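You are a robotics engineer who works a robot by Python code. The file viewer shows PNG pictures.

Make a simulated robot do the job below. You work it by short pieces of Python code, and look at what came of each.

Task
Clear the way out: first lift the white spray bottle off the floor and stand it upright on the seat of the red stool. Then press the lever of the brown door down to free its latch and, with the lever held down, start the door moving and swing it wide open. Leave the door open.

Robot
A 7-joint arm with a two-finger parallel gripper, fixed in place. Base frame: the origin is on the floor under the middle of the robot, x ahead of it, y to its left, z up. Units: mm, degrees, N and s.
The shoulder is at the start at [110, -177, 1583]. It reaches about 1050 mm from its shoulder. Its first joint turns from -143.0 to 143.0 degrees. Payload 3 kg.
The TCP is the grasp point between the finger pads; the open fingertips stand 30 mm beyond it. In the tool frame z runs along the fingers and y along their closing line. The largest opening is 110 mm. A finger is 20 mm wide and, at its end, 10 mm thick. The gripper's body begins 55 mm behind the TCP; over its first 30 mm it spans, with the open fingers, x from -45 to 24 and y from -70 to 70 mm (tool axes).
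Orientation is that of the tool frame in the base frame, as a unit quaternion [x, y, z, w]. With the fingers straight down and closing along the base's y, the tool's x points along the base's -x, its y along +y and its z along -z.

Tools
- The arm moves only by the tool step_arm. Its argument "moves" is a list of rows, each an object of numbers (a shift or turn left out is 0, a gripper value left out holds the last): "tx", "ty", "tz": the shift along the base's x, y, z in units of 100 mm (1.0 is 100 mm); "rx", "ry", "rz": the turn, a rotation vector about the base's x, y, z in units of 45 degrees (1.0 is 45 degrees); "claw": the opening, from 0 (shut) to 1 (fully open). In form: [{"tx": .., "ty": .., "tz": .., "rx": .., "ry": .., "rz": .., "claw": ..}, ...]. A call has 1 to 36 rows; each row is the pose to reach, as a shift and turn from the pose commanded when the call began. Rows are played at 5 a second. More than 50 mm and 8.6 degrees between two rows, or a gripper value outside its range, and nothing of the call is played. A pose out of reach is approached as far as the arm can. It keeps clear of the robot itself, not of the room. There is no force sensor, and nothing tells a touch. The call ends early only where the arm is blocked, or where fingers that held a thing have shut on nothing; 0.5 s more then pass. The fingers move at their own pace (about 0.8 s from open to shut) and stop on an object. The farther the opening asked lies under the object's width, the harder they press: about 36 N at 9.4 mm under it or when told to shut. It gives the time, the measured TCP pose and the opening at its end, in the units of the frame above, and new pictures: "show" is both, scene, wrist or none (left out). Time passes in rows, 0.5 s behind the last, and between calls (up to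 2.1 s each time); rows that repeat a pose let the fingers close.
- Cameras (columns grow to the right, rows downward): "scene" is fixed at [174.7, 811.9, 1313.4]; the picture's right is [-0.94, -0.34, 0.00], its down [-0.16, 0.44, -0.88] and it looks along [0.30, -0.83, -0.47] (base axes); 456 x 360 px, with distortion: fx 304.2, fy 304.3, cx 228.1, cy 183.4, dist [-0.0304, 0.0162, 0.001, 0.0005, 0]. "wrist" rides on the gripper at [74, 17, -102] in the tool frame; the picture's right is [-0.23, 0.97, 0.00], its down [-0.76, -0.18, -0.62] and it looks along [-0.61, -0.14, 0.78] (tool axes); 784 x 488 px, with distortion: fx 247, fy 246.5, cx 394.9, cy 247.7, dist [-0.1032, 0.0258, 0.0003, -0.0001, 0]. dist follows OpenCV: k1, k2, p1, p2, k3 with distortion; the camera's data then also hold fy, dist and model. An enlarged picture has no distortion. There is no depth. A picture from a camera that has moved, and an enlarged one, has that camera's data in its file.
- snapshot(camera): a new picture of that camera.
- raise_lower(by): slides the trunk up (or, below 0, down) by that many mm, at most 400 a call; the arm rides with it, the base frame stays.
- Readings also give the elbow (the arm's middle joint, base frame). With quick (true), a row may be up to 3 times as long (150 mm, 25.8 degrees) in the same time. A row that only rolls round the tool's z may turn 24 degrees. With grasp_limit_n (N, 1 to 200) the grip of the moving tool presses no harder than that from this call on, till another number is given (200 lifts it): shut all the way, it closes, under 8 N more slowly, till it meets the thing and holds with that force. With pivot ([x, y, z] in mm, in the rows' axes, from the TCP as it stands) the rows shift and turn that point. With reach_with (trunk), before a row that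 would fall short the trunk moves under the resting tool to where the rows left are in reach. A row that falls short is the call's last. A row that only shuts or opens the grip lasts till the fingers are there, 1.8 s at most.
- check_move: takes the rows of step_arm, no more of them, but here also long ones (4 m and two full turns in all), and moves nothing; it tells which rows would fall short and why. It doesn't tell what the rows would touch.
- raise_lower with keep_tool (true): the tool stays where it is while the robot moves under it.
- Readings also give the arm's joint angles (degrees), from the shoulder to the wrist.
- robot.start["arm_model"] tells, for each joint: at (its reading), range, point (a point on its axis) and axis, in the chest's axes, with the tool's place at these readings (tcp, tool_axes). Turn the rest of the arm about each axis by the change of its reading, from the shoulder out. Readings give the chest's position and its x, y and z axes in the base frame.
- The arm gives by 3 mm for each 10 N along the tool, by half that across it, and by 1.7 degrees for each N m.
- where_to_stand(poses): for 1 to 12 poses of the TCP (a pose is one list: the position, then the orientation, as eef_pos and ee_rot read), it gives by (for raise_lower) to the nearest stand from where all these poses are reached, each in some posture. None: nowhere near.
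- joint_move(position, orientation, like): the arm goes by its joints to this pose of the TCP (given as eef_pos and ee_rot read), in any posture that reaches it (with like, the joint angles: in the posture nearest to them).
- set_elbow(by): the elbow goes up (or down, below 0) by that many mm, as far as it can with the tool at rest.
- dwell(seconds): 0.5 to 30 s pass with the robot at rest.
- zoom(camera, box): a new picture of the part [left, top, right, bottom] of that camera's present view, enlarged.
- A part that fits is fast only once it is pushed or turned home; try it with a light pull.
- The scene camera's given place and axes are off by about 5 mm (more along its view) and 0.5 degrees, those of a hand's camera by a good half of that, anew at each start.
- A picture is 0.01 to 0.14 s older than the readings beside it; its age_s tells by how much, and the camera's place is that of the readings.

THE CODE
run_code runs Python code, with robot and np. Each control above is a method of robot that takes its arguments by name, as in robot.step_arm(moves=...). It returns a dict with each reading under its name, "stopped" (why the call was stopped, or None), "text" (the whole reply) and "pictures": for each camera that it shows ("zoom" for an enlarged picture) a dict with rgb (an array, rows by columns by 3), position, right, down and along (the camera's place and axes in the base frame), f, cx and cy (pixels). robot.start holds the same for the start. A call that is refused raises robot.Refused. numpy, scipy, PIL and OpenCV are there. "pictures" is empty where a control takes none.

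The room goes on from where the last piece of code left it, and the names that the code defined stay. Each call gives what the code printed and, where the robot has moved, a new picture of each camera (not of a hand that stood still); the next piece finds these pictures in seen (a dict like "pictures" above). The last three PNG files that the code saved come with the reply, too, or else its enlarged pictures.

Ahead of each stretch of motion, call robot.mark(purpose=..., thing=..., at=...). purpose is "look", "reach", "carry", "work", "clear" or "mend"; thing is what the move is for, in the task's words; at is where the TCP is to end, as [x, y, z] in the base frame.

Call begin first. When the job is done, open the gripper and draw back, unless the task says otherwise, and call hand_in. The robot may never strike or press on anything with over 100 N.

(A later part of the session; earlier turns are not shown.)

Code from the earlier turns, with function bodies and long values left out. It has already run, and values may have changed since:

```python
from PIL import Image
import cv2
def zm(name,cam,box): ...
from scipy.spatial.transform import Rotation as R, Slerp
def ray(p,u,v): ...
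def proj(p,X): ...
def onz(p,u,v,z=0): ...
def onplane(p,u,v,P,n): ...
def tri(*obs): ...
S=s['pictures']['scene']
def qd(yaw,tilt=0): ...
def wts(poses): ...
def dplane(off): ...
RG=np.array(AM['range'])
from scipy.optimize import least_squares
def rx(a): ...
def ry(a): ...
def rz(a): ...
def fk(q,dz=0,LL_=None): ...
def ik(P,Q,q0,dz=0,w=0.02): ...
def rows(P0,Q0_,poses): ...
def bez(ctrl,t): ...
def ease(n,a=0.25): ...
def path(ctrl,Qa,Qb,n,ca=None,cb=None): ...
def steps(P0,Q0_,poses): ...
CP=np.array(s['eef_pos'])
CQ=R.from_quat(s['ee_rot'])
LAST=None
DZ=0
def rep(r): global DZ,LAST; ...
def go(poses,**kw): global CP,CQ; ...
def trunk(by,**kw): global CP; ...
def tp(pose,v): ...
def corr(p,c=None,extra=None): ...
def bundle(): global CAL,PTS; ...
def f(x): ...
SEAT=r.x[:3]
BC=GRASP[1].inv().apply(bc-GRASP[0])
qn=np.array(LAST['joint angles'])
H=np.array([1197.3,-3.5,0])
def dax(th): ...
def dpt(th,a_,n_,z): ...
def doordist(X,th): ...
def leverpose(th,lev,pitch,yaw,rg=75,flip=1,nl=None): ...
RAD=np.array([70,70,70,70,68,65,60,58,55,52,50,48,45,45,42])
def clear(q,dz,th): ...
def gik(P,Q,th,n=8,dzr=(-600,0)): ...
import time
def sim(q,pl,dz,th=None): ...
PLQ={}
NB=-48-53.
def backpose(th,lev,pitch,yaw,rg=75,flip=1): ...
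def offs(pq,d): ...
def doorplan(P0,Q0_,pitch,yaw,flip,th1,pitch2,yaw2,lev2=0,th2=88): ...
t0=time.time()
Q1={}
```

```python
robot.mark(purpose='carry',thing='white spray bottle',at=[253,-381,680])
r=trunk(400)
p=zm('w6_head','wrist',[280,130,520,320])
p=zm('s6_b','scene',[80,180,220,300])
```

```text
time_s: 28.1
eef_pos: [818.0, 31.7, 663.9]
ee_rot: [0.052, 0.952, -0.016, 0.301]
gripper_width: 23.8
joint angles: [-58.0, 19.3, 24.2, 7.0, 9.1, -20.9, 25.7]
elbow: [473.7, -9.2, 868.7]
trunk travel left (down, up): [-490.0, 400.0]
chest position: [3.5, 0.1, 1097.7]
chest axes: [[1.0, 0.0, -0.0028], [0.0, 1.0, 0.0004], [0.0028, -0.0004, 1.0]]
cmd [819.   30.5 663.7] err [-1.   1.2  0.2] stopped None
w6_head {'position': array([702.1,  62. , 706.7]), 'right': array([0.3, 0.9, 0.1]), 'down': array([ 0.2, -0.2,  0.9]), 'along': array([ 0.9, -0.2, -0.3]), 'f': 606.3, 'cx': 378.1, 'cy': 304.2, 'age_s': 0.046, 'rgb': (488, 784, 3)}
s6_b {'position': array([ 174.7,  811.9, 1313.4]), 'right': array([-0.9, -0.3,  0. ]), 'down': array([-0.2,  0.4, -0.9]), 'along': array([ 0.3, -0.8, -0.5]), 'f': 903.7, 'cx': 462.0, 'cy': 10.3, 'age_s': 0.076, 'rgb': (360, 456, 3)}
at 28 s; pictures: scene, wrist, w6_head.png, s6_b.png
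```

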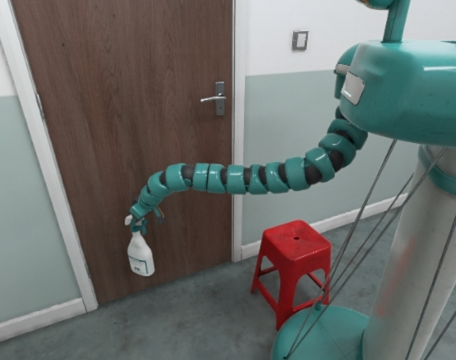

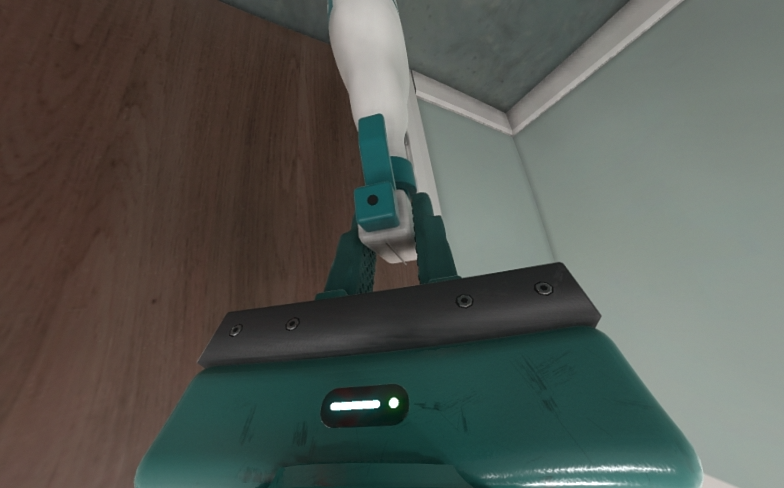

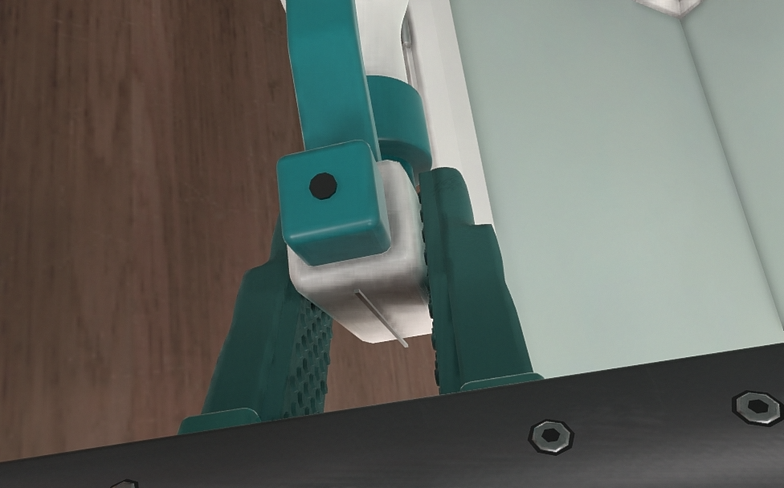

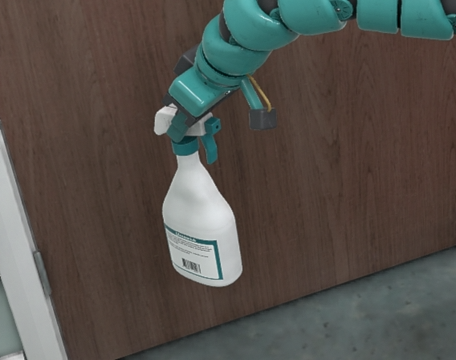

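```python
Sc=corr(S)
for u,v in [(369,320),(400,220),(430,135),(455,60)]:print(onplane(Sc,u,v,[0,0,0],np.array([0,1.,0])))
GP=np.array([[x,y,z] for x in(-10,10) for y in(-35,35) for z in(30,-10)]+[[x,y,z] for x in(-45,24) for y in(-65,65) for z in(-55,-95)]+[[90,17,-102],[74,35,-102],[74,0,-85]],float)
def boxd(X,th,u0,u1,v0,v1,z0,z1):
    a,n=dax(th);d=np.atleast_2d(X)-H;u=d@a;v=d@n;z=d[:,2]
    e=np.array([np.maximum(u0-u,u-u1),np.maximum(v0-v,v-v1),np.maximum(z0-z,z-z1)])
    return np.linalg.norm(np.maximum(e,0),axis=0)+np.minimum(0,e.max(0))
def envd(X,th,lev=True):
    ds=[boxd(X,th,0,797,-48,-6,0,2100),boxd(X,0,800,3000,-140,14,0,2500),np.hypot(X[:,0]+130,X[:,1])-150,
        np.linalg.norm(X-np.c_[np.full(len(X),264),np.full(len(X),-376),np.minimum(X[:,2],640)],axis=1)-65]
    if lev:ds.append(boxd(X,th,605,740,-112,58,1005,1033))
    return np.min(ds,0)
def allclear(q,dz,th,lev=True):
    p,M,pts=fk(q,dz);return np.r_[envd(pts[2:15],th,lev)-RAD[2:],envd(p+GP@M.T,th,lev)]
MU=np.array([1,3,2,4,1,3,1.])
def opt_transit(qa,goal,th,dz,qb0,N=10,m=35):
    Rm=goal[1].as_matrix()
    X0=np.linspace(qa,qb0,N+1)[1:]
    lo=np.tile(RG[:,0]+1.5,N);hi=np.tile(RG[:,1]-1.5,N)
    def f(x):
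        qs=np.vstack([qa,x.reshape(N,7)]);F=[fk(q,dz) for q in qs]
        res=[(np.diff(qs,axis=0)*MU*0.5).ravel(),0.25*np.diff([k[0] for k in F],axis=0).ravel(),30*np.diff([k[1] for k in F],axis=0).ravel()]
        X=np.vstack([np.vstack([k[2][2:15],k[0]+GP@k[1].T]) for k in F[1:]]);rad=np.tile(np.r_[RAD[2:],np.zeros(len(GP))],N)
        res.append(3*np.maximum(0,m-(envd(X,th)-rad)))
        res.append(5*(F[-1][0]-goal[0]));res.append(1000*(F[-1][1]-Rm).ravel())
        return np.concatenate(res)
    r=least_squares(f,np.clip(X0.ravel(),lo+.01,hi-.01),bounds=(lo,hi),max_nfev=25,x_scale=np.tile(1/MU,N))
    return r.cost,r.x.reshape(N,7)
t0=time.time()
for th1 in (35,45):
  for pitch2,yaw2 in ((0,35),(20,35),(20,15),(35,35)):
    q=np.array([-60,20,10,5,0,10,90.]);ths=np.linspace(88,th1,20)
    for q0 in ([-50,15,10,5,60,-15,90.],[-20,15,-10,5,-60,15,-90.]):
      for flip in (1,-1):
        q,e=ik(*backpose(88,0,pitch2,yaw2,flip=flip),np.array(q0),0)
        if e>1:
            q0[6]*=-1;q,e=ik(*backpose(88,0,pitch2,yaw2,flip=flip),np.array(q0),0)
        o=sim(q,[backpose(t,0,pitch2,yaw2,flip=flip) for t in ths]+[offs(backpose(th1,0,pitch2,yaw2,flip=flip),70)],0,np.r_[ths,th1])
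        print(th1,pitch2,yaw2,flip,np.round(q),round(e),np.round(o[0]),o[1:4],round(allclear(o[0],0,th1).min()))
print(time.time()-t0)
```

```text
[-36.8   0.  420.9]
[-35.1   0.  830.5]
[ -42.7    0.  1076.5]
[ -45.4    0.  1243.6]
35 0 35 1 [ -57.   20.   -2.   -3.   58.   19. -131.] 27 [-125.   -8.    2.  -14.   81.   39.  -14.] (np.float64(70.5), 97, 34) 26
35 0 35 -1 [-57.  20.  -2.  -3.  58.  19.  49.] 27 [-125.   -8.    2.  -14.   81.   39.  166.] (np.float64(70.5), 97, 34) 26
35 0 35 1 [ -57.   20.   -2.   -3. -122.  -19.   49.] 27 [ -86.  -19.   23.    8. -126.  -30.  131.] (np.float64(26.6), 122, 40) 26
35 0 35 -1 [ -57.   20.   -2.   -3. -122.  -19. -131.] 27 [ -86.  -19.   23.    8. -126.  -30.  -49.] (np.float64(26.6), 122, 40) 26
35 20 35 1 [ -57.   21.   -1.   -2. -100.  -16.   19.] 4 [-141.   -8.   -8.  -17.  -90.  -37.  165.] (np.float64(113.9), 58, 66) 25
35 20 35 -1 [-59.  17.   0.   6. -80. -15. 172.] 20 [-16.  -1.  36.  11. -27.  29. 153.] (np.float64(20.1), 115, 27) 28
35 20 35 1 [ -57.   21.   -2.   -2. -100.  -16.   20.] 4 [-141.   -8.   -8.  -17.  -90.  -37.  165.] (np.float64(113.9), 58, 66) 25
35 20 35 -1 [ -57.   21.   -2.   -2. -100.  -16. -160.] 4 [  43.    5.    6.   24.  -93.   36. -172.] (np.float64(312.6), -45, 163) 12
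35 20 15 1 [-42.  14.  -6.   9. 108.   7. 153.] 0 [  5.  10.  24.  11. 105. -39. 158.] (np.float64(16.1), 117, 80) 28
35 20 15 -1 [-90.  19.  22.  -2.  55.   4.  59.] 0 [-92. -13.  26.  -6.  24.  39. 151.] (np.float64(76.4), 75, 63) 33
35 20 15 1 [-42.  14.  -6.   9. -72.  -7. -27.] 0 [  30.    9.   11.   20.   93.  -39. -172.] (np.float64(75.7), 106, 30) 5
35 20 15 -1 [ -90.   17.   22.    0.  -98.   -4. -146.] 0 [-141.  -11.   -3.  -14. -107.  -39.  -18.] (np.float64(88.7), 104, 87) 14
35 35 35 1 [-57.  22.  -1.  -1. -77. -16. -10.] 1 [-141.   -9.   -7.  -17.  -99.  -37.  159.] (np.float64(143.2), 26, 87) 32
35 35 35 -1 [-57.  22.  -1.  -1. -77. -16. 170.] 1 [-76.  -2.  36. -11. -16.  39. 136.] (np.float64(130.6), 30, 53) 24
35 35 35 1 [-56.  23.  -2.  -2. -78. -16.  -8.] 1 [-141.   -9.   -7.  -17.  -99.  -37.  159.] (np.float64(143.2), 26, 87) 32
35 35 35 -1 [ -56.   26.   -2.   -7.  -89.  -15. -172.] 8 [  92.   17.  -36.    4. -164.   33. -172.] (np.float64(245.1), -26, 98) 61
45 0 35 1 [ -57.   20.   -2.   -3.   58.   19. -131.] 27 [-141.   -2.   -2.  -17.   97.   33.  -16.] (np.float64(70.3), 97, 63) 33
45 0 35 -1 [-57.  20.  -2.  -3.  58.  19.  49.] 27 [-141.   -2.   -2.  -17.   97.   33.  164.] (np.float64(70.3), 97, 63) 33
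45 0 35 1 [ -57.   20.   -2.   -3. -122.  -19.   49.] 27 [-141.   -2.   -2.  -17.  -83.  -33.  164.] (np.float64(70.3), 97, 63) 33
45 0 35 -1 [ -57.   20.   -2.   -3. -122.  -19. -131.] 27 [-141.   -2.   -2.  -17.  -83.  -33.  -16.] (np.float64(70.3), 97, 63) 33
45 20 35 1 [ -57.   21.   -1.   -2. -100.  -16.   19.] 4 [-106.   -1.   20.  -17. -147.  -39.  150.] (np.float64(113.8), 58, 35) 30
45 20 35 -1 [-59.  17.   0.   6. -80. -15. 172.] 20 [  0.  -6.  36.  25. -29.  14. 164.] (np.float64(20.1), 115, 26) 28
45 20 35 1 [ -57.   21.   -2.   -2. -100.  -16.   20.] 4 [-106.   -1.   20.  -17. -147.  -39.  150.] (np.float64(113.8), 58, 35) 30
45 20 35 -1 [ -57.   21.   -2.   -2. -100.  -16. -160.] 4 [  52.   24.  -36.  -17. -164.  -13. -145.] (np.float64(306.5), -42, 32) -56
45 20 15 1 [-42.  14.  -6.   9. 108.   7. 153.] 0 [-15.  -2.  36.  17. 148. -26. 167.] (np.float64(14.9), 132, 65) 33
45 20 15 -1 [-90.  19.  22.  -2.  55.   4.  59.] 0 [-65.   0.  36.  -5. -22.  39. 148.] (np.float64(76.4), 83, 71) 36
45 20 15 1 [-42.  14.  -6.   9. -72.  -7. -27.] 0 [  31.    3.    7.   24.   88.  -36. -172.] (np.float64(13.9), 129, 27) 32
45 20 15 -1 [ -90.   17.   22.    0.  -98.   -4. -146.] 0 [-141.   -7.    1.  -17. -106.  -39.  -11.] (np.float64(89.0), 103, 98) 35
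45 35 35 1 [-57.  22.  -1.  -1. -77. -16. -10.] 1 [-104.   -1.   25.  -17. -164.  -39.  143.] (np.float64(150.1), 29, 56) 34
45 35 35 -1 [-57.  22.  -1.  -1. -77. -16. 170.] 1 [-89.   4.  36. -17. -24.  39. 128.] (np.float64(132.7), 38, 59) 27
45 35 35 1 [-56.  23.  -2.  -2. -78. -16.  -8.] 1 [-104.   -1.   25.  -17. -164.  -39.  143.] (np.float64(150.1), 29, 56) 34
45 35 35 -1 [ -56.   26.   -2.   -7.  -89.  -15. -172.] 8 [  54.   24.  -36.  -17. -164.  -10. -157.] (np.float64(279.4), -24, 28) -33
13.758715152740479
at 28 s; pictures: none, as the robot has not moved
```

```python
def envd(X,th,lev=True):
    ds=[boxd(X,th,0,797,-48,-6,0,2100),boxd(X,0,800,3000,-140,14,0,2500),np.hypot(X[:,0]+150,X[:,1])-120,
        np.linalg.norm(X-np.c_[np.full(len(X),264),np.full(len(X),-376),np.minimum(X[:,2],640)],axis=1)-65]
    if lev:ds.append(boxd(X,th,605,740,-112,58,1005,1033))
    return np.min(ds,0)
t0=time.time()
def transit(th1,g1,g2,Qmid,dip,n=26,out=300):
    a,nn=dax(th1);p1=offs(g1,55)[0];p2=offs(g2,70)[0]
    sl=Slerp([0,.5,1],R.concatenate([g1[1],Qmid,g2[1]]))
    c=[p1,p1+a*out+nn*20-[0,0,dip],p2+a*out-nn*20-[0,0,dip],p2]
    return [(bez(c,t),sl(min(t,1))) for t in np.linspace(0,1,n+1)]
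for pitch,yaw,th1 in ((10,25,35),(15,30,38),(0,35,42),(20,30,35)):
    q,e=ik(*leverpose(th1,0,pitch,yaw),np.array([-63,6,6,15,107,38,12.]),0);qa=q
    ths=np.linspace(th1,0,10)
    o=sim(q,[leverpose(th1,l,pitch,yaw) for l in(10,20,30,40)]+[leverpose(t,40,pitch,yaw) for t in ths]+[leverpose(0,l,pitch,yaw) for l in(30,20,10,0)]+[offs(leverpose(0,0,pitch,yaw),d) for d in (40,80,120)],0,np.r_[[th1]*4,ths,[0]*7])
    print('phase1',pitch,yaw,th1,np.round(qa),round(e),np.round(o[0]),o[1:4])
    for pitch2,yaw2 in ((15,25),(20,30)):
        g1=leverpose(th1,0,pitch,yaw);g2=backpose(th1,0,pitch2,yaw2);a,n=dax(th1)
        for pm,dip in ((10,0),(20,80),(35,160)):
            z=-a*np.cos(np.radians(pm))-np.array([0,0,np.sin(np.radians(pm))]);y=-n;Qmid=R.from_matrix(np.array([np.cross(y,z),y,z]).T)
            tr=transit(th1,g1,g2,Qmid,dip,out=250)
            o=sim(qa,tr,0,th1);cl=min(allclear(q,0,th1).min() for q in o[4][2:-1])
            ths=np.linspace(th1,85,16)
            o2=sim(o[0],[offs(g2,35)]+[backpose(t,0,pitch2,yaw2) for t in ths],0,np.r_[th1,ths])
            print('   ',pitch2,yaw2,pm,dip,o[1:4],round(cl),np.round(o[4][13]),np.round(o[0]),'|',o2[1:4],np.round(o2[0]))
print(time.time()-t0)
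```

```text
phase1 10 25 35 [-60.   4.   5.  20. 110.  38.   7.] 0 [ 15.  -4.  12.  27. 164.   6. -45.] (np.float64(0.0), 131, 14)
    15 25 10 0 (np.float64(324.3), 100, 45) 8 [-94. -22. -28.  34.  53.  14. 119.] [-129.  -24.  -36.   37.   69.   11.  172.] | (np.float64(457.1), 87, 7) [-141.  -19.   -2.   37.   97.   36.  172.]
    15 25 20 80 (np.float64(324.3), 100, 59) -3 [-97. -22. -15.  33.  87.  20. 106.] [-129.  -24.  -36.   37.   69.   11.  172.] | (np.float64(457.1), 87, 7) [-141.  -19.   -2.   37.   97.   36.  172.]
    15 25 35 160 (np.float64(20.9), 126, 60) -5 [ -2. -17.  30.  32. 155.   9.  76.] [  3.   8.  26.  10. 117. -37. 156.] | (np.float64(0.1), 129, 23) [-70.  11.   9.  11. 114.  10. 172.]
    20 30 10 0 (np.float64(297.3), 97, 43) 1 [-88. -22. -26.  34.  54.  13. 117.] [-128.  -24.  -36.   37.   68.   11.  172.] | (np.float64(383.9), 83, 88) [-73.  13.  10.  10. 121.  13. 164.]
    20 30 20 80 (np.float64(297.3), 97, 88) -8 [-99. -22. -18.  34.  83.  19. 106.] [-128.  -24.  -36.   37.   68.   11.  172.] | (np.float64(383.9), 83, 88) [-73.  13.  10.  10. 121.  13. 164.]
    20 30 35 160 (np.float64(20.0), 127, 62) -5 [ -1. -18.  31.  33. 155.   9.  77.] [  4.   5.  28.  13. 125. -33. 161.] | (np.float64(0.0), 121, 20) [-83.  13.  16.   8. 126.  12. 169.]
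phase1 15 30 38 [-61.   5.   4.  20. 111.  37.   9.] 0 [  40.   -2.  -36.   31.  164.   20. -151.] (np.float64(88.4), 106, 51)
    15 25 10 0 (np.float64(290.0), 97, 37) 0 [-93. -19. -36.  34.  35.  12. 121.] [-131.  -24.  -36.   37.   70.   11.  172.] | (np.float64(457.1), 87, 7) [-141.  -19.   -2.   37.   97.   36.  172.]
    15 25 20 80 (np.float64(290.0), 97, 22) -4 [-112.  -19.  -24.   34.   79.   23.  103.] [-131.  -24.  -36.   37.   70.   11.  172.] | (np.float64(457.1), 87, 7) [-141.  -19.   -2.   37.   97.   36.  172.]
    15 25 35 160 (np.float64(23.1), 127, 64) -9 [-60. -19.   8.  34. 133.  21.  85.] [  3.   5.  27.  14. 127. -33. 163.] | (np.float64(0.1), 129, 23) [-70.  11.   9.  11. 114.  10. 172.]
    20 30 10 0 (np.float64(262.6), 94, 62) -5 [-75. -19. -36.  34.  10.   8. 140.] [-131.  -24.  -36.   37.   69.   12.  172.] | (np.float64(388.3), 83, 89) [-73.  13.  10.  10. 121.  13. 164.]
    20 30 20 80 (np.float64(262.6), 94, 20) -3 [-116.  -19.  -26.   34.   76.   22.  104.] [-131.  -24.  -36.   37.   69.   12.  172.] | (np.float64(388.3), 83, 89) [-73.  13.  10.  10. 121.  13. 164.]
    20 30 35 160 (np.float64(262.6), 94, 73) -9 [-67. -19.   5.  34. 130.  22.  86.] [-131.  -24.  -36.   37.   69.   12.  172.] | (np.float64(388.3), 83, 89) [-73.  13.  10.  10. 121.  13. 164.]
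phase1 0 35 42 [-68.   8.   5.  13. 105.  38.  15.] 0 [ 20.  -2.  13.  22. 156.  -4. -41.] (np.float64(3.4), 122, 29)
    15 25 10 0 (np.float64(247.1), 103, 84) -7 [-124.  -15.  -17.   34.   77.   32.   97.] [-135.  -24.  -36.   37.   72.   11.  172.] | (np.float64(457.1), 94, 6) [-141.  -19.   -2.   37.   97.   36.  172.]
    15 25 20 80 (np.float64(247.1), 103, 26) -6 [-106.  -15.  -14.   33.   90.   28.   95.] [-135.  -24.  -36.   37.   72.   11.  172.] | (np.float64(457.1), 94, 6) [-141.  -19.   -2.   37.   97.   36.  172.]
    15 25 35 160 (np.float64(27.2), 134, 60) -4 [-81. -15.  -9.  33. 112.  23.  80.] [  4.   1.  28.  19. 133. -27. 168.] | (np.float64(0.1), 129, 22) [-70.  11.   9.  11. 114.  10. 172.]
    20 30 10 0 (np.float64(218.9), 100, 95) -13 [-125.  -15.  -18.   34.   76.   32.   96.] [-136.  -24.  -36.   37.   71.   12.  172.] | (np.float64(394.4), 92, 90) [-73.  13.  10.  10. 121.  13. 164.]
    20 30 20 80 (np.float64(218.9), 100, 18) -12 [-108.  -15.  -15.   33.   89.   28.   95.] [-136.  -24.  -36.   37.   71.   12.  172.] | (np.float64(394.4), 92, 90) [-73.  13.  10.  10. 121.  13. 164.]
    20 30 35 160 (np.float64(24.6), 136, 67) -4 [-84. -15. -10.  33. 111.  23.  81.] [  9.  -1.  29.  22. 130. -24. 172.] | (np.float64(0.0), 121, 18) [-84.  13.  16.   8. 126.  12. 169.]
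phase1 20 30 35 [-57.   2.   4.  23. 114.  36.   5.] 0 [  42.   -2.  -36.   31.  164.   22. -150.] (np.float64(67.0), 107, 35)
    15 25 10 0 (np.float64(324.3), 100, 59) 8 [-97. -22. -36.  35.  34.  12. 131.] [-129.  -24.  -36.   37.   69.   11.  172.] | (np.float64(457.1), 87, 7) [-141.  -19.   -2.   37.   97.   36.  172.]
    15 25 20 80 (np.float64(324.3), 100, 60) -3 [-100.  -22.  -19.   34.   82.   19.  107.] [-129.  -24.  -36.   37.   69.   11.  172.] | (np.float64(457.1), 87, 7) [-141.  -19.   -2.   37.   97.   36.  172.]
    15 25 35 160 (np.float64(23.4), 126, 60) -11 [  4. -17.  32.  33. 158.   8.  72.] [  4.   8.  26.  10. 116. -37. 157.] | (np.float64(0.1), 129, 23) [-70.  11.   9.  11. 114.  10. 172.]
    20 30 10 0 (np.float64(297.3), 97, 65) 1 [-92. -22. -36.  35.  29.  11. 133.] [-128.  -24.  -36.   37.   68.   11.  172.] | (np.float64(383.9), 83, 88) [-73.  13.  10.  10. 121.  13. 164.]
    20 30 20 80 (np.float64(297.3), 97, 89) -8 [-101.  -22.  -23.   34.   77.   17.  107.] [-128.  -24.  -36.   37.   68.   11.  172.] | (np.float64(383.9), 83, 88) [-73.  13.  10.  10. 121.  13. 164.]
    20 30 35 160 (np.float64(22.6), 127, 62) -11 [  5. -17.  32.  33. 158.   8.  73.] [  4.   5.  28.  14. 125. -33. 161.] | (np.float64(0.0), 121, 20) [-83.  13.  16.   8. 126.  12. 169.]
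22.372125148773193
at 28 s; pictures: none, as the robot has not moved
```

```python
t0=time.time()
def qmid(th1,pm):
    a,n=dax(th1);z=-a*np.cos(np.radians(pm))-np.array([0,0,np.sin(np.radians(pm))]);x=-n
    return R.from_matrix(np.array([x,np.cross(z,x),z]).T)
for pitch,yaw,th1 in ((10,25,30),(10,25,36),(5,30,42)):
    q,e=ik(*leverpose(th1,0,pitch,yaw,flip=-1),np.array([-63,6,6,15,-73,-38,12.]),0);qa=q
    print('phase1',pitch,yaw,th1,np.round(qa),round(e))
    for pitch2,yaw2 in ((15,25),(20,30),(10,30)):
        g1=leverpose(th1,0,pitch,yaw,flip=-1);g2=backpose(th1,0,pitch2,yaw2);a,n=dax(th1)
        for pm,dip in ((35,200),(50,260)):
            tr=transit(th1,g1,g2,qmid(th1,pm),dip,out=250)
            o=sim(qa,tr,0,th1);cl=[round(allclear(q,0,th1).min()) for q in o[4][::3]]
            ths=np.linspace(th1,85,16)
            o2=sim(o[0],[offs(g2,35)]+[backpose(t,0,pitch2,yaw2) for t in ths],0,np.r_[th1,ths])
            print('   ',pitch2,yaw2,pm,dip,o[1:4],cl,np.round(o[4][13]),np.round(o[0]),'|',o2[1:4],np.round(o2[0]))
print(time.time()-t0)
```

```text
phase1 10 25 30 [-55.   1.   7.  23. -68. -35.   4.] 0
    15 25 35 200 (np.float64(0.1), 137, 44) [22, 12, 42, 17, 22, 24, 35, 48, 11] [-65. -24.  35.  29. -35. -22.  49.] [-119.  -23.    9.    4. -126.  -35.  130.] | (np.float64(51.1), 126, 52) [-90.  12.  20.   7. -60. -10.   4.]
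    15 25 50 260 (np.float64(0.1), 114, 48) [22, 32, 41, 15, 21, 22, 34, 60, 11] [-16. -16.  36.  27.   9.  -6. -26.] [-114.  -20.   11.   -0.   51.   37.  -41.] | (np.float64(50.4), 129, 61) [ -93.   12.   21.    6.  118.    9. -172.]
    20 30 35 200 (np.float64(0.6), 140, 48) [22, 12, 42, 19, 25, 27, 33, 46, 6] [-63. -24.  36.  29. -35. -22.  49.] [ -98.  -24.   21.    7. -128.  -30.  129.] | (np.float64(66.4), 114, 54) [-89.  13.  18.   7. -53. -12.  -8.]
    20 30 50 260 (np.float64(0.5), 116, 49) [22, 32, 41, 17, 23, 25, 32, 56, 6] [-13. -15.  36.  27.  12.  -6. -31.] [-90. -15.  24.  -4.  33.  37. -33.] | (np.float64(68.3), 121, 54) [ -99.   15.   23.    2.  115.    9. -172.]
    10 30 35 200 (np.float64(0.1), 139, 37) [22, 12, 42, 19, 25, 27, 37, 53, 12] [-70. -24.  30.  30. -38. -22.  46.] [-118.  -23.    8.    5. -123.  -35.  130.] | (np.float64(39.4), 122, 41) [-85.  14.  15.   5. -84. -12.  24.]
    10 30 50 260 (np.float64(0.1), 116, 40) [22, 32, 41, 16, 23, 25, 35, 61, 13] [-19. -16.  36.  27.   2.  -7. -17.] [-111.  -18.   11.   -1.   54.   37.  -38.] | (np.float64(40.3), 126, 46) [ -84.   14.   15.    5.   96.   12. -158.]
phase1 10 25 36 [-61.   5.   5.  19. -70. -38.   8.] 0
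    15 25 35 200 (np.float64(0.1), 137, 33) [22, 12, 42, 17, 22, 24, 35, 48, 11] [-91. -20.   8.  32. -47. -27.  21.] [ -88.  -24.   29.   10. -123.  -27.  127.] | (np.float64(51.1), 122, 46) [-91.  12.  20.   7. -60. -10.   5.]
    15 25 50 260 (np.float64(0.0), 114, 22) [22, 32, 41, 15, 21, 22, 34, 60, 11] [-41. -17.  26.  31. -11. -17.  -5.] [-18.   5.  33.   6. -44.  37. -28.] | (np.float64(0.0), 129, 20) [-80.  11.  15.   9. -61. -10.  -3.]
    20 30 35 200 (np.float64(11.9), 140, 44) [22, 12, 42, 19, 25, 27, 33, 53, 10] [-93. -20.   6.  32. -50. -27.  19.] [ -75.  -24.   36.   11. -122.  -24.  125.] | (np.float64(67.2), 118, 59) [-88.  13.  18.   7. -53. -12.  -8.]
    20 30 50 260 (np.float64(0.0), 116, 23) [22, 32, 41, 17, 23, 25, 32, 56, 6] [-41. -17.  26.  31. -11. -18.  -6.] [-15.   1.  35.  11. -33.  31. -24.] | (np.float64(0.0), 121, 20) [-84.  13.  16.   8. -54. -12. -11.]
    10 30 35 200 (np.float64(0.0), 139, 28) [22, 12, 42, 19, 25, 27, 37, 53, 12] [-91. -20.   6.  32. -50. -26.  19.] [ -89.  -24.   27.   12. -118.  -27.  121.] | (np.float64(40.1), 124, 46) [-85.  14.  15.   5. -84. -12.  23.]
    10 30 50 260 (np.float64(0.0), 116, 28) [22, 32, 41, 16, 23, 25, 35, 61, 13] [-44. -17.  25.  31. -13. -18.  -3.] [ -89.  -24.   27.   12. -118.  -27.  121.] | (np.float64(40.1), 124, 46) [-85.  14.  15.   5. -84. -12.  23.]
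phase1 5 30 42 [-66.  10.   4.  12. -72. -39.  17.] 0
    15 25 35 200 (np.float64(19.9), 140, 35) [21, 14, 25, 16, 25, 25, 36, 53, 15] [-63. -14. -11.  30. -71. -16. -16.] [ -79.  -24.   36.   14. -112.  -23.  116.] | (np.float64(50.9), 124, 51) [-90.  12.  20.   7. -60. -10.   5.]
    15 25 50 260 (np.float64(3.1), 116, 35) [21, 34, 27, 15, 23, 23, 34, 60, 11] [-48. -13.  -7.  31. -40. -18. -40.] [-18.  -4.  36.  15. -20.  25. -22.] | (np.float64(0.0), 129, 16) [-77.  11.  13.  10. -62. -10.  -5.]
    20 30 35 200 (np.float64(41.8), 142, 35) [21, 14, 24, 15, 27, 29, 34, 57, 18] [-64. -14. -12.  30. -72. -16. -15.] [ -79.  -24.   36.   15. -107.  -22.  109.] | (np.float64(67.3), 119, 62) [-88.  13.  18.   7. -53. -12.  -8.]
    20 30 50 260 (np.float64(3.1), 119, 35) [21, 34, 27, 14, 26, 27, 32, 56, 6] [-49. -13.  -7.  31. -41. -18. -40.] [ -5.  -4.  36.  20. -28.  21. -18.] | (np.float64(0.0), 121, 19) [-85.  13.  16.   8. -54. -12. -10.]
    10 30 35 200 (np.float64(8.3), 142, 35) [21, 14, 25, 16, 27, 29, 37, 54, 14] [-63. -14. -12.  30. -72. -16. -14.] [ -77.  -24.   36.   16. -104.  -23.  109.] | (np.float64(40.1), 125, 49) [-85.  14.  15.   5. -84. -12.  23.]
    10 30 50 260 (np.float64(3.1), 119, 35) [21, 34, 27, 15, 26, 26, 36, 61, 13] [-49. -13.  -7.  30. -41. -18. -39.] [-14.  -4.  33.  16. -18.  24. -24.] | (np.float64(0.0), 126, 19) [-66.  13.   5.   8. -90. -12.  13.]
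15.046750783920288
at 28 s; pictures: none, as the robot has not moved
```

```python
qn=np.array(LAST['joint angles'])
for dz,yw in ((-150,-6.3),(-150,10),(-170,20),(-120,5)):
    Qp=qd(yw,35);Pp=SEAT-Qp.apply(BC)
    a=CP+[0,0,dz+400];b=Pp+[0,0,20]
    pl=path([a,[560,-180,840],b+[30,20,80],b],CQ,Qp,24)+[(Pp,Qp,None)]
    o=sim(qn,pl,dz);print(dz,yw,np.round(o[0]),o[1:4])
    for pitch,yaw in ((10,25),(10,20)):
        g=leverpose(0,0,pitch,yaw,flip=-1);pre=offs(g,110);P0=Pp+[0,0,-dz]
        seg=doorplan(P0,Qp,pitch,yaw,-1,36,20,30)
        seg['to']=(path([P0,pre[0]-pre[1].apply([0,0,150]),pre[0]],Qp,pre[1],16)+path([pre[0],g[0]],g[1],g[1],5),0)
        q=o[0];out=[]
        for k,(pl,th) in list(seg.items())[:4]:
            oo=sim(q,pl,0,th);q=oo[0];out.append('%s %.0f/%d/%d %s'%(k,oo[1],oo[2],oo[3],np.round(q)))
        print('    ',pitch,yaw,' | '.join(out))
```

```text
-150 -6.3 [ 61. -10.  25.  28.  70. -16. -50.] (np.float64(0.5), 317, 28)
     10 25 to 0/131/10 [  7.   3.  13.  19. -25.  -3. -35.] | press 0/131/3 [-12.   2.  22.  18. -15. -11. -59.] | pull 0/131/10 [-52.   7.   0.  18. -65. -39. -26.] | up 0/131/4 [-57.   5.   3.  19. -75. -37.   8.]
     10 20 to 0/136/12 [  0.   3.  15.  19. -43.  -6. -13.] | press 0/136/5 [-16.   2.  22.  17. -26. -12. -47.] | pull 0/136/11 [-46.   8.  -3.  16. -72. -39. -23.] | up 0/136/4 [-51.   7.  -1.  17. -81. -37.   9.]
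-150 10 [ 51.  -9.  30.  26.  89. -17. -68.] (np.float64(0.0), 317, 21)
     10 25 to 0/131/10 [  7.   3.  12.  19. -24.  -3. -37.] | press 0/131/3 [-11.   2.  21.  18. -15. -11. -60.] | pull 0/131/10 [-52.   7.   0.  18. -65. -39. -26.] | up 0/131/4 [-57.   5.   3.  19. -75. -37.   8.]
     10 20 to 0/136/12 [ -1.   3.  15.  19. -43.  -6. -11.] | press 0/136/5 [-17.   2.  22.  17. -25. -12. -47.] | pull 0/136/11 [-46.   8.  -3.  16. -72. -39. -23.] | up 0/136/4 [-51.   7.  -1.  17. -81. -37.   9.]
-170 20 [ 58.  -8.  30.  26.  90. -21. -77.] (np.float64(2.6), 317, 21)
     10 25 to 0/131/10 [  9.   3.  11.  19. -16.  -3. -48.] | press 0/131/3 [ -5.   3.  18.  19. -16. -11. -67.] | pull 0/131/9 [-47.   7.  -3.  18. -71. -38. -26.] | up 0/131/4 [-53.   5.  -0.  19. -81. -36.   8.]
     10 20 to 0/136/12 [  4.   3.  12.  19. -41.  -5. -20.] | press 0/136/4 [-12.   3.  19.  17. -28. -12. -52.] | pull 0/136/11 [-46.   8.  -3.  16. -72. -39. -23.] | up 0/136/4 [-51.   7.  -1.  17. -81. -37.   9.]
-120 5 [ 36. -11.  29.  24.  91. -12. -61.] (np.float64(0.0), 317, 21)
     10 25 to 0/131/12 [  5.   3.  14.  19. -29.  -3. -30.] | press 0/131/4 [-15.   2.  23.  17. -14. -11. -55.] | pull 0/131/11 [-52.   7.   0.  18. -65. -39. -26.] | up 0/131/4 [-57.   5.   3.  19. -75. -37.   8.]
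     10 20 to 0/136/13 [ -3.   3.  17.  19. -44.  -7.  -7.] | press 0/136/5 [-20.   2.  23.  16. -24. -12. -44.] | pull 0/136/11 [-46.   8.  -3.  16. -72. -39. -23.] | up 0/136/4 [-51.   7.  -1.  17. -81. -37.   9.]
at 28 s; pictures: none, as the robot has not moved
```

```python
Qp=R.from_euler('z',16,degrees=True)*CQ;Pp=SEAT-Qp.apply(BC)
robot.mark(purpose='carry',thing='white spray bottle',at=Pp.tolist())
r=trunk(270)
b=Pp+[0,0,20]
pl=path([CP,[560,-180,850],b+[30,20,80],b],CQ,Qp,26)
print(steps(CP,CQ,pl),sim(np.array(LAST['joint angles']),pl,DZ)[:4])
t=robot.check_move(moves=rows(CP,CQ,pl+[(Pp,Qp)]))['text'];print(t)
if t.startswith('every row') and steps(CP,CQ,pl)[0]<50:
    r=go(pl)
    p=zm('s7_b','scene',[245,130,355,270])
    p=zm('w7_head','wrist',[280,130,520,320])
```

```text
time_s: 31.7
eef_pos: [819.8, 33.1, 934.5]
ee_rot: [0.053, 0.952, -0.016, 0.301]
gripper_width: 23.8
joint angles: [-57.7, 19.2, 24.0, 7.2, 9.0, -21.0, 25.8]
elbow: [472.4, -11.1, 1139.0]
trunk travel left (down, up): [-760.0, 130.0]
chest position: [3.8, 0.0, 1368.5]
chest axes: [[1.0, 0.0, -0.0029], [0.0, 1.0, 0.0004], [0.0029, -0.0004, 1.0]]
cmd [819.   30.5 933.7] err [0.8 2.6 0.8] stopped None
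(np.float64(47.96195191024515), np.float64(0.7715133531157289)) (array([ 46.4, -10.2,  31.6,  25.4,  93.1, -14.8, -65.8]), np.float64(0.0), 317, 20)
every row is in reach
time_s: 40.3
eef_pos: [249.3, -373.9, 700.7]
ee_rot: [-0.08, 0.95, 0.024, 0.301]
gripper_width: 23.8
joint angles: [90.4, -7.5, 7.1, 29.3, 48.5, -31.7, -90.6]
elbow: [63.8, -182.7, 920.9]
joints allow a turn about the tool's z of: [330.0, -50.0]
trunk travel left (down, up): [-760.0, 130.0]
chest position: [0.1, -2.5, 1368.3]
chest axes: [[1.0, 0.0, -0.0004], [0.0, 1.0, 0.0019], [0.0004, -0.0019, 1.0]]
cmd [ 251.4 -377.7  699.7] err [-2.1  3.8  1. ] [-0.1 -0.2 -0.1] stopped None
s7_b {'position': array([ 174.7,  811.9, 1313.4]), 'right': array([-0.9, -0.3,  0. ]), 'down': array([-0.2,  0.4, -0.9]), 'along': array([ 0.3, -0.8, -0.5]), 'f': 777.4, 'cx': 43.3, 'cy': 137.2, 'age_s': 0.094, 'rgb': (360, 456, 3)}
w7_head {'position': array([ 129.3, -377.2,  740.8]), 'right': array([0. , 1. , 0.1]), 'down': array([ 0.3, -0.1,  0.9]), 'along': array([ 1. ,  0. , -0.3]), 'f': 606.3, 'cx': 378.1, 'cy': 304.2, 'age_s': 0.031, 'rgb': (488, 784, 3)}
at 40 s; pictures: scene, wrist, s7_b.png, w7_head.png
```

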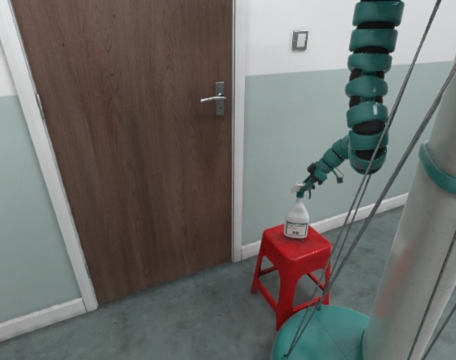

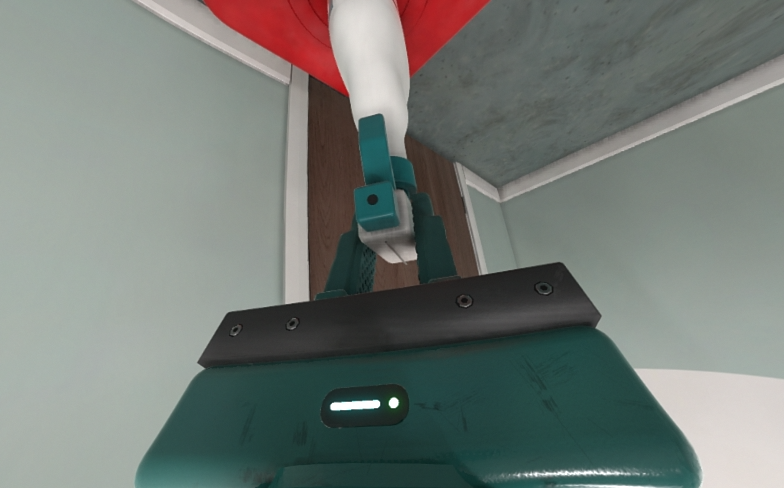

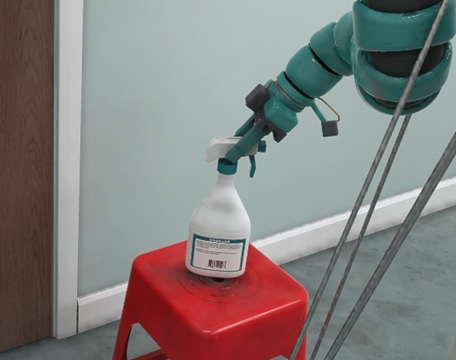

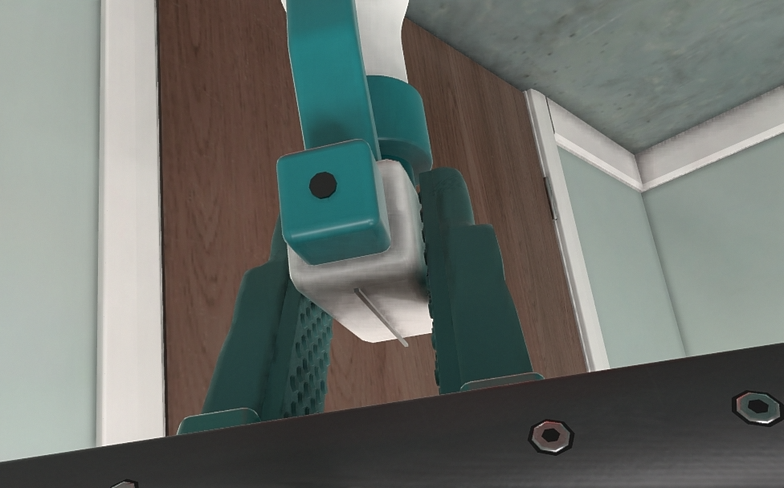

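```python
p=zm('w7_seat','wrist',[260,0,460,110])
c=corr(p);im=p['rgb'].copy()
for a in np.radians(np.arange(0,360,6)):
    u,v=proj(c,SEAT+74.9*np.array([np.cos(a),np.sin(a),0]));cv2.circle(im,(int(round(u)),int(round(v))),1,(0,255,0),-1)
Image.fromarray(im).save('w7_seat.png')
p=zm('s7_seat','scene',[258,200,338,260])
```

```text
w7_seat {'position': array([ 129.3, -377.2,  740.8]), 'right': array([0. , 1. , 0.1]), 'down': array([ 0.3, -0.1,  0.9]), 'along': array([ 1. ,  0. , -0.3]), 'f': 874.0, 'cx': 530.2, 'cy': 984.7, 'age_s': 0.031, 'rgb': (488, 784, 3)}
s7_seat {'position': array([ 174.7,  811.9, 1313.4]), 'right': array([-0.9, -0.3,  0. ]), 'down': array([-0.2,  0.4, -0.9]), 'along': array([ 0.3, -0.8, -0.5]), 'f': 1723.5, 'cx': -169.3, 'cy': -85.0, 'age_s': 0.094, 'rgb': (360, 456, 3)}
at 40 s; pictures: w7_seat.png, s7_seat.png
```

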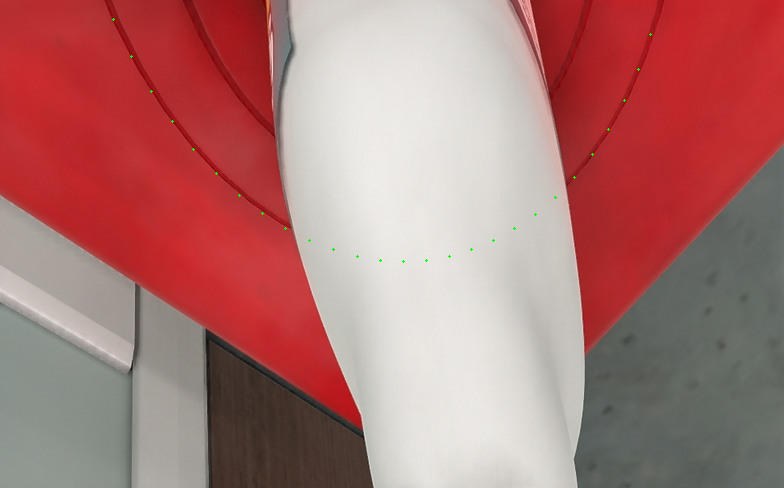

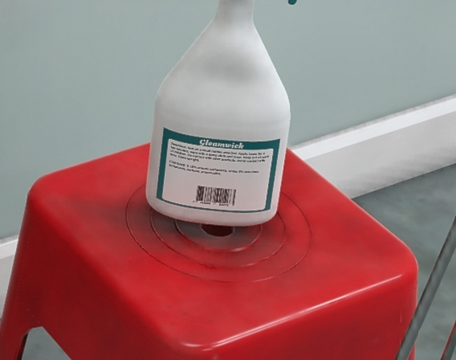

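```python
P0=CP.copy()
r=go([(P0-[0,0,d],CQ) for d in (6,12,17,20.5,22.5)])
p=zm('s8_seat','scene',[258,200,338,260])
p=zm('w8_head','wrist',[280,130,520,320])
```

```text
time_s: 41.6
eef_pos: [250.8, -376.6, 683.6]
ee_rot: [-0.079, 0.949, 0.024, 0.303]
gripper_width: 23.8
joint angles: [88.1, -7.0, 7.0, 27.9, 48.4, -30.5, -92.0]
elbow: [62.7, -189.3, 914.5]
joints allow a turn about the tool's z of: [340.0, -60.0]
trunk travel left (down, up): [-760.0, 130.0]
chest position: [-0.2, -1.9, 1367.7]
chest axes: [[1.0, 0.0, 0.0001], [0.0, 1.0, 0.0011], [-0.0001, -0.0011, 1.0]]
cmd [ 251.4 -377.7  677.2] err [-0.6  1.1  6.4] [-0.1 -0.4 -0.2] stopped None
s8_seat {'position': array([ 174.7,  811.9, 1313.4]), 'right': array([-0.9, -0.3,  0. ]), 'down': array([-0.2,  0.4, -0.9]), 'along': array([ 0.3, -0.8, -0.5]), 'f': 1723.5, 'cx': -169.3, 'cy': -85.0, 'age_s': 0.061, 'rgb': (360, 456, 3)}
w8_head {'position': array([ 130.8, -378.7,  724.6]), 'right': array([0. , 1. , 0.1]), 'down': array([ 0.3, -0.1,  0.9]), 'along': array([ 1. ,  0. , -0.3]), 'f': 606.3, 'cx': 378.1, 'cy': 304.2, 'age_s': 0.03, 'rgb': (488, 784, 3)}
at 42 s; pictures: scene, wrist, s8_seat.png, w8_head.png
```

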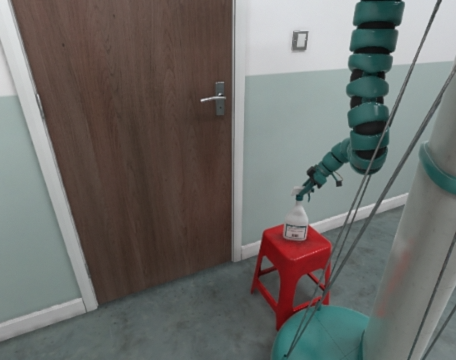

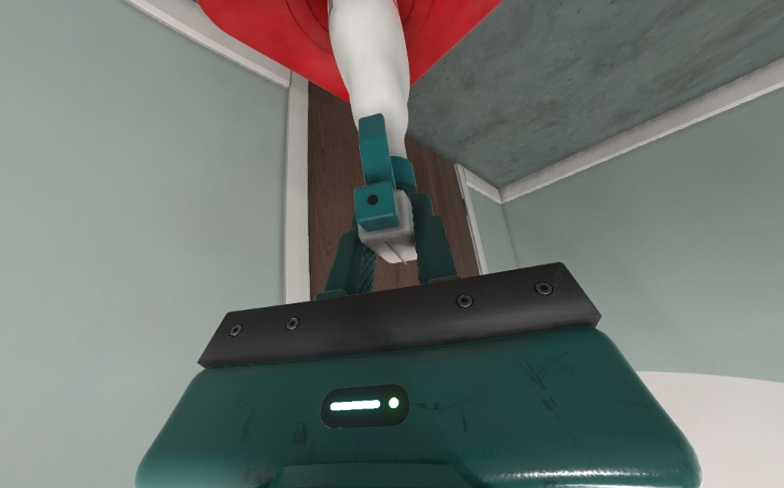

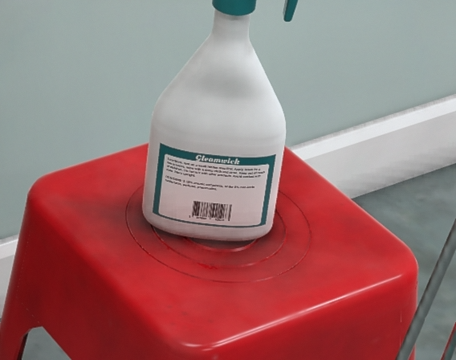

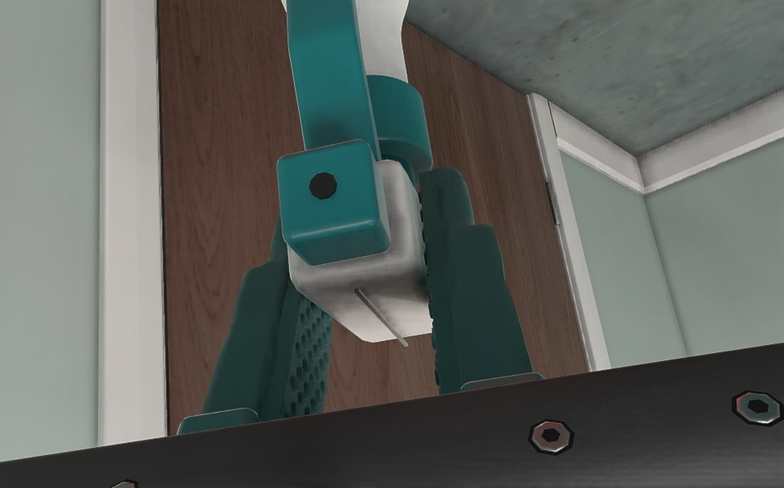

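```python
robot.mark(purpose='clear',thing='white spray bottle',at=(CP+[0,0,134]).tolist())
r=go([(CP+[0,0,4],CQ,0.25),(CP+[0,0,4],CQ,0.6)])
if r['gripper_width']>55:
    r=trunk(130)
    p=zm('s9_seat','scene',[245,160,355,260])
```

```text
time_s: 42.6
eef_pos: [250.2, -374.7, 682.1]
ee_rot: [-0.079, 0.95, 0.025, 0.303]
gripper_width: 66.1
joint angles: [88.1, -7.1, 7.0, 28.0, 48.3, -30.5, -92.1]
elbow: [64.4, -188.3, 912.6]
joints allow a turn about the tool's z of: [330.0, -60.0]
trunk travel left (down, up): [-760.0, 130.0]
chest position: [0.3, -3.2, 1368.2]
chest axes: [[1.0, 0.0, -0.0001], [0.0, 1.0, 0.0016], [0.0001, -0.0016, 1.0]]
cmd [ 251.4 -377.7  681.2] err [-1.2  3.   0.9] [ 0.  -0.4 -0.2] stopped None
time_s: 44.6
eef_pos: [250.2, -374.9, 811.6]
ee_rot: [-0.08, 0.949, 0.026, 0.302]
gripper_width: 66.1
joint angles: [88.3, -7.1, 7.0, 28.0, 48.2, -30.5, -92.1]
elbow: [60.5, -191.2, 1044.8]
trunk travel left (down, up): [-890.0, 0.0]
chest position: [-0.9, -3.1, 1497.6]
chest axes: [[1.0, 0.0, -0.0001], [0.0, 1.0, 0.0016], [0.0001, -0.0016, 1.0]]
cmd [ 251.4 -377.7  811.2] err [-1.2  2.8  0.4] stopped None
s9_seat {'position': array([ 174.7,  811.9, 1313.4]), 'right': array([-0.9, -0.3,  0. ]), 'down': array([-0.2,  0.4, -0.9]), 'along': array([ 0.3, -0.8, -0.5]), 'f': 1088.9, 'cx': -30.7, 'cy': 84.4, 'age_s': 0.064, 'rgb': (360, 456, 3)}
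at 45 s; pictures: scene, wrist, s9_seat.png
```

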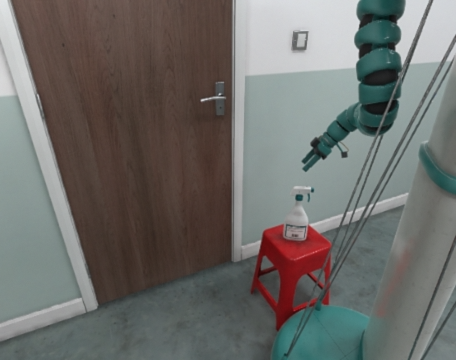

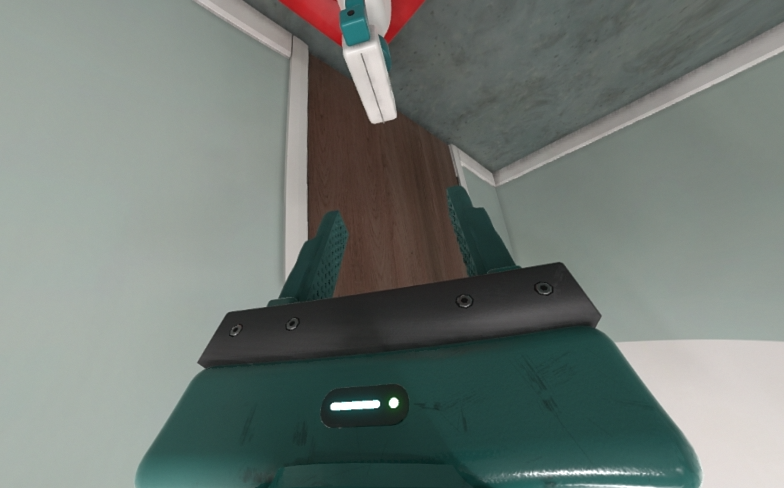

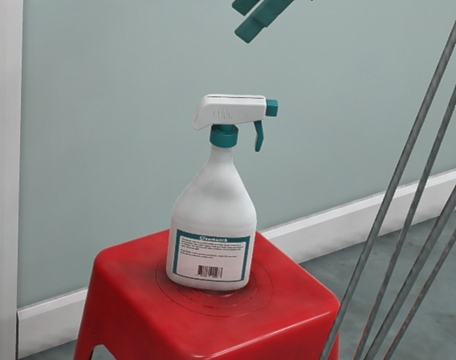

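```python
def fullplan(pitch,yaw,th1,pm,dip,pitch2,yaw2,th2=85,lev=40,lev2=0,out=280):
    g=leverpose(0,0,pitch,yaw,flip=-1);pre=offs(g,110)
    sl=Slerp([0,1],R.concatenate([CQ,pre[1]]));c=[CP,pre[0]-pre[1].apply([0,0,150]),pre[0]]
    pl=[(bez(c,t),sl(t)) for t in (.33,.66,1)]+[g,leverpose(0,lev,pitch,yaw,flip=-1)]
    pl+=[leverpose(t,lev,pitch,yaw,flip=-1) for t in np.linspace(0,th1,5)[1:]]
    g1=leverpose(th1,0,pitch,yaw,flip=-1);g2=backpose(th1,0,pitch2,yaw2)
    pl+=[g1]+transit(th1,g1,g2,qmid(th1,pm),dip,n=10,out=out)+[g2]
    pl+=[backpose(t,lev2,pitch2,yaw2) for t in np.linspace(th1,th2,8)]+[backpose(th2,0,pitch2,yaw2),offs(backpose(th2,0,pitch2,yaw2),100)]
    return pl
for args in [(10,25,36,50,260,15,25),(10,25,36,60,260,20,30),(5,30,42,50,260,15,25),(10,25,32,60,280,20,30)]:
    t0=time.time()
    try:print(args,robot.check_move(moves=rows(CP,CQ,fullplan(*args)))['text'])
    except robot.Refused as e:print(args,'refused',e)
    print(time.time()-t0)
```

```text
(10, 25, 36, 50, 260, 15, 25) every row is in reach
2.758436679840088
(10, 25, 36, 60, 260, 20, 30) would fall short: row 14, 19, 20, 21, 22, 23, 24, 32 (row 14: the arm would meet the robot's body; short by 53.0 mm and 15.0 degrees; another posture of the arm reaches the last pose; with reach_with the robot looks for a place from which the rows are in reach)
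3.252696990966797
(5, 30, 42, 50, 260, 15, 25) every row is in reach
1.0420644283294678
(10, 25, 32, 60, 280, 20, 30) would fall short: row 19, 20, 21, 22, 23, 24, 25, 32 (row 19: joint 7 at its end (1 is at the shoulder); short by 67.0 mm and 17.0 degrees; another posture of the arm reaches the last pose; with reach_with the robot looks for a place from which the rows are in reach)
1.6561145782470703
at 45 s; pictures: scene, wrist
```

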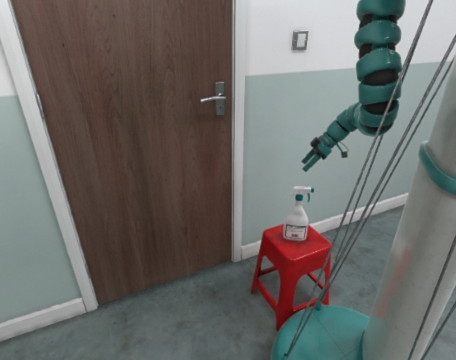

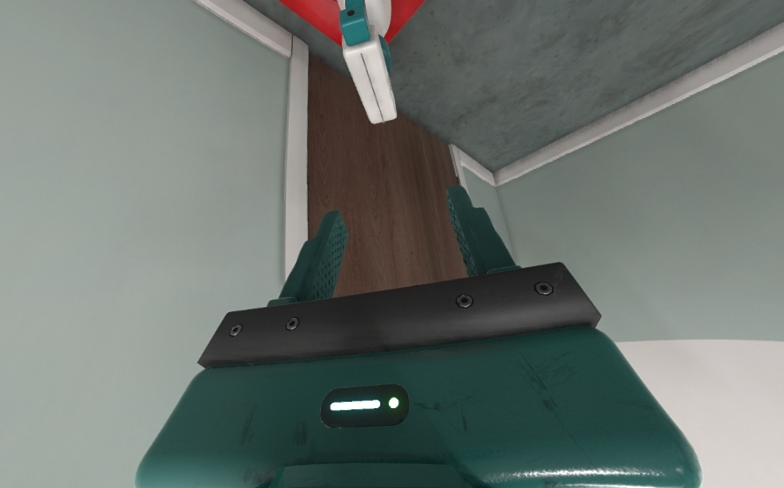

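```python
g=leverpose(0,0,7,28,flip=-1);pre=offs(g,110)
robot.mark(purpose='reach',thing='lever of the brown door',at=g[0].tolist())
pl=path([CP,pre[0]-pre[1].apply([0,0,150]),pre[0]],CQ,pre[1],17,0.6,0.5)
print(g[0],steps(CP,CQ,pl))
t=robot.check_move(moves=rows(CP,CQ,pl))['text'];print(t)
if t.startswith('every row'):
    r=go(pl)
    p=zm('wa_lever','wrist',[280,40,520,240])
    p=zm('sa_lever','scene',[175,60,285,145])
```

```text
[ 703.  -431.3 1019. ] (np.float64(39.19486947943246), np.float64(6.422789045420592))
every row is in reach
time_s: 49.1
eef_pos: [596.4, -398.1, 1030.2]
ee_rot: [-0.429, 0.61, -0.522, 0.414]
gripper_width: 56.4
joint angles: [21.3, -2.9, 8.3, 25.7, 23.2, -3.3, -93.5]
elbow: [164.6, -267.6, 1048.9]
joints allow a turn about the tool's z of: [360.0, -210.0]
trunk travel left (down, up): [-890.0, 0.0]
chest position: [1.9, -3.0, 1498.5]
chest axes: [[1.0, 0.0, -0.0007], [0.0, 1.0, 0.0018], [0.0007, -0.0018, 1.0]]
cmd [ 598.4 -399.7 1030.8] err [-2.   1.6 -0.6] [0.1 0.3 0.4] stopped None
wa_lever {'position': array([ 475.6, -436.9, 1021.2]), 'right': array([-0. ,  0.3, -1. ]), 'down': array([-0.4,  0.9,  0.3]), 'along': array([0.9, 0.3, 0.1]), 'f': 548.3, 'cx': 379.0, 'cy': 505.4, 'age_s': 0.036, 'rgb': (488, 784, 3)}
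sa_lever {'position': array([ 174.7,  811.9, 1313.4]), 'right': array([-0.9, -0.3,  0. ]), 'down': array([-0.2,  0.4, -0.9]), 'along': array([ 0.3, -0.8, -0.5]), 'f': 1253.2, 'cx': 220.1, 'cy': 514.7, 'age_s': 0.066, 'rgb': (360, 456, 3)}
at 49 s; pictures: scene, wrist, wa_lever.png, sa_lever.png
```

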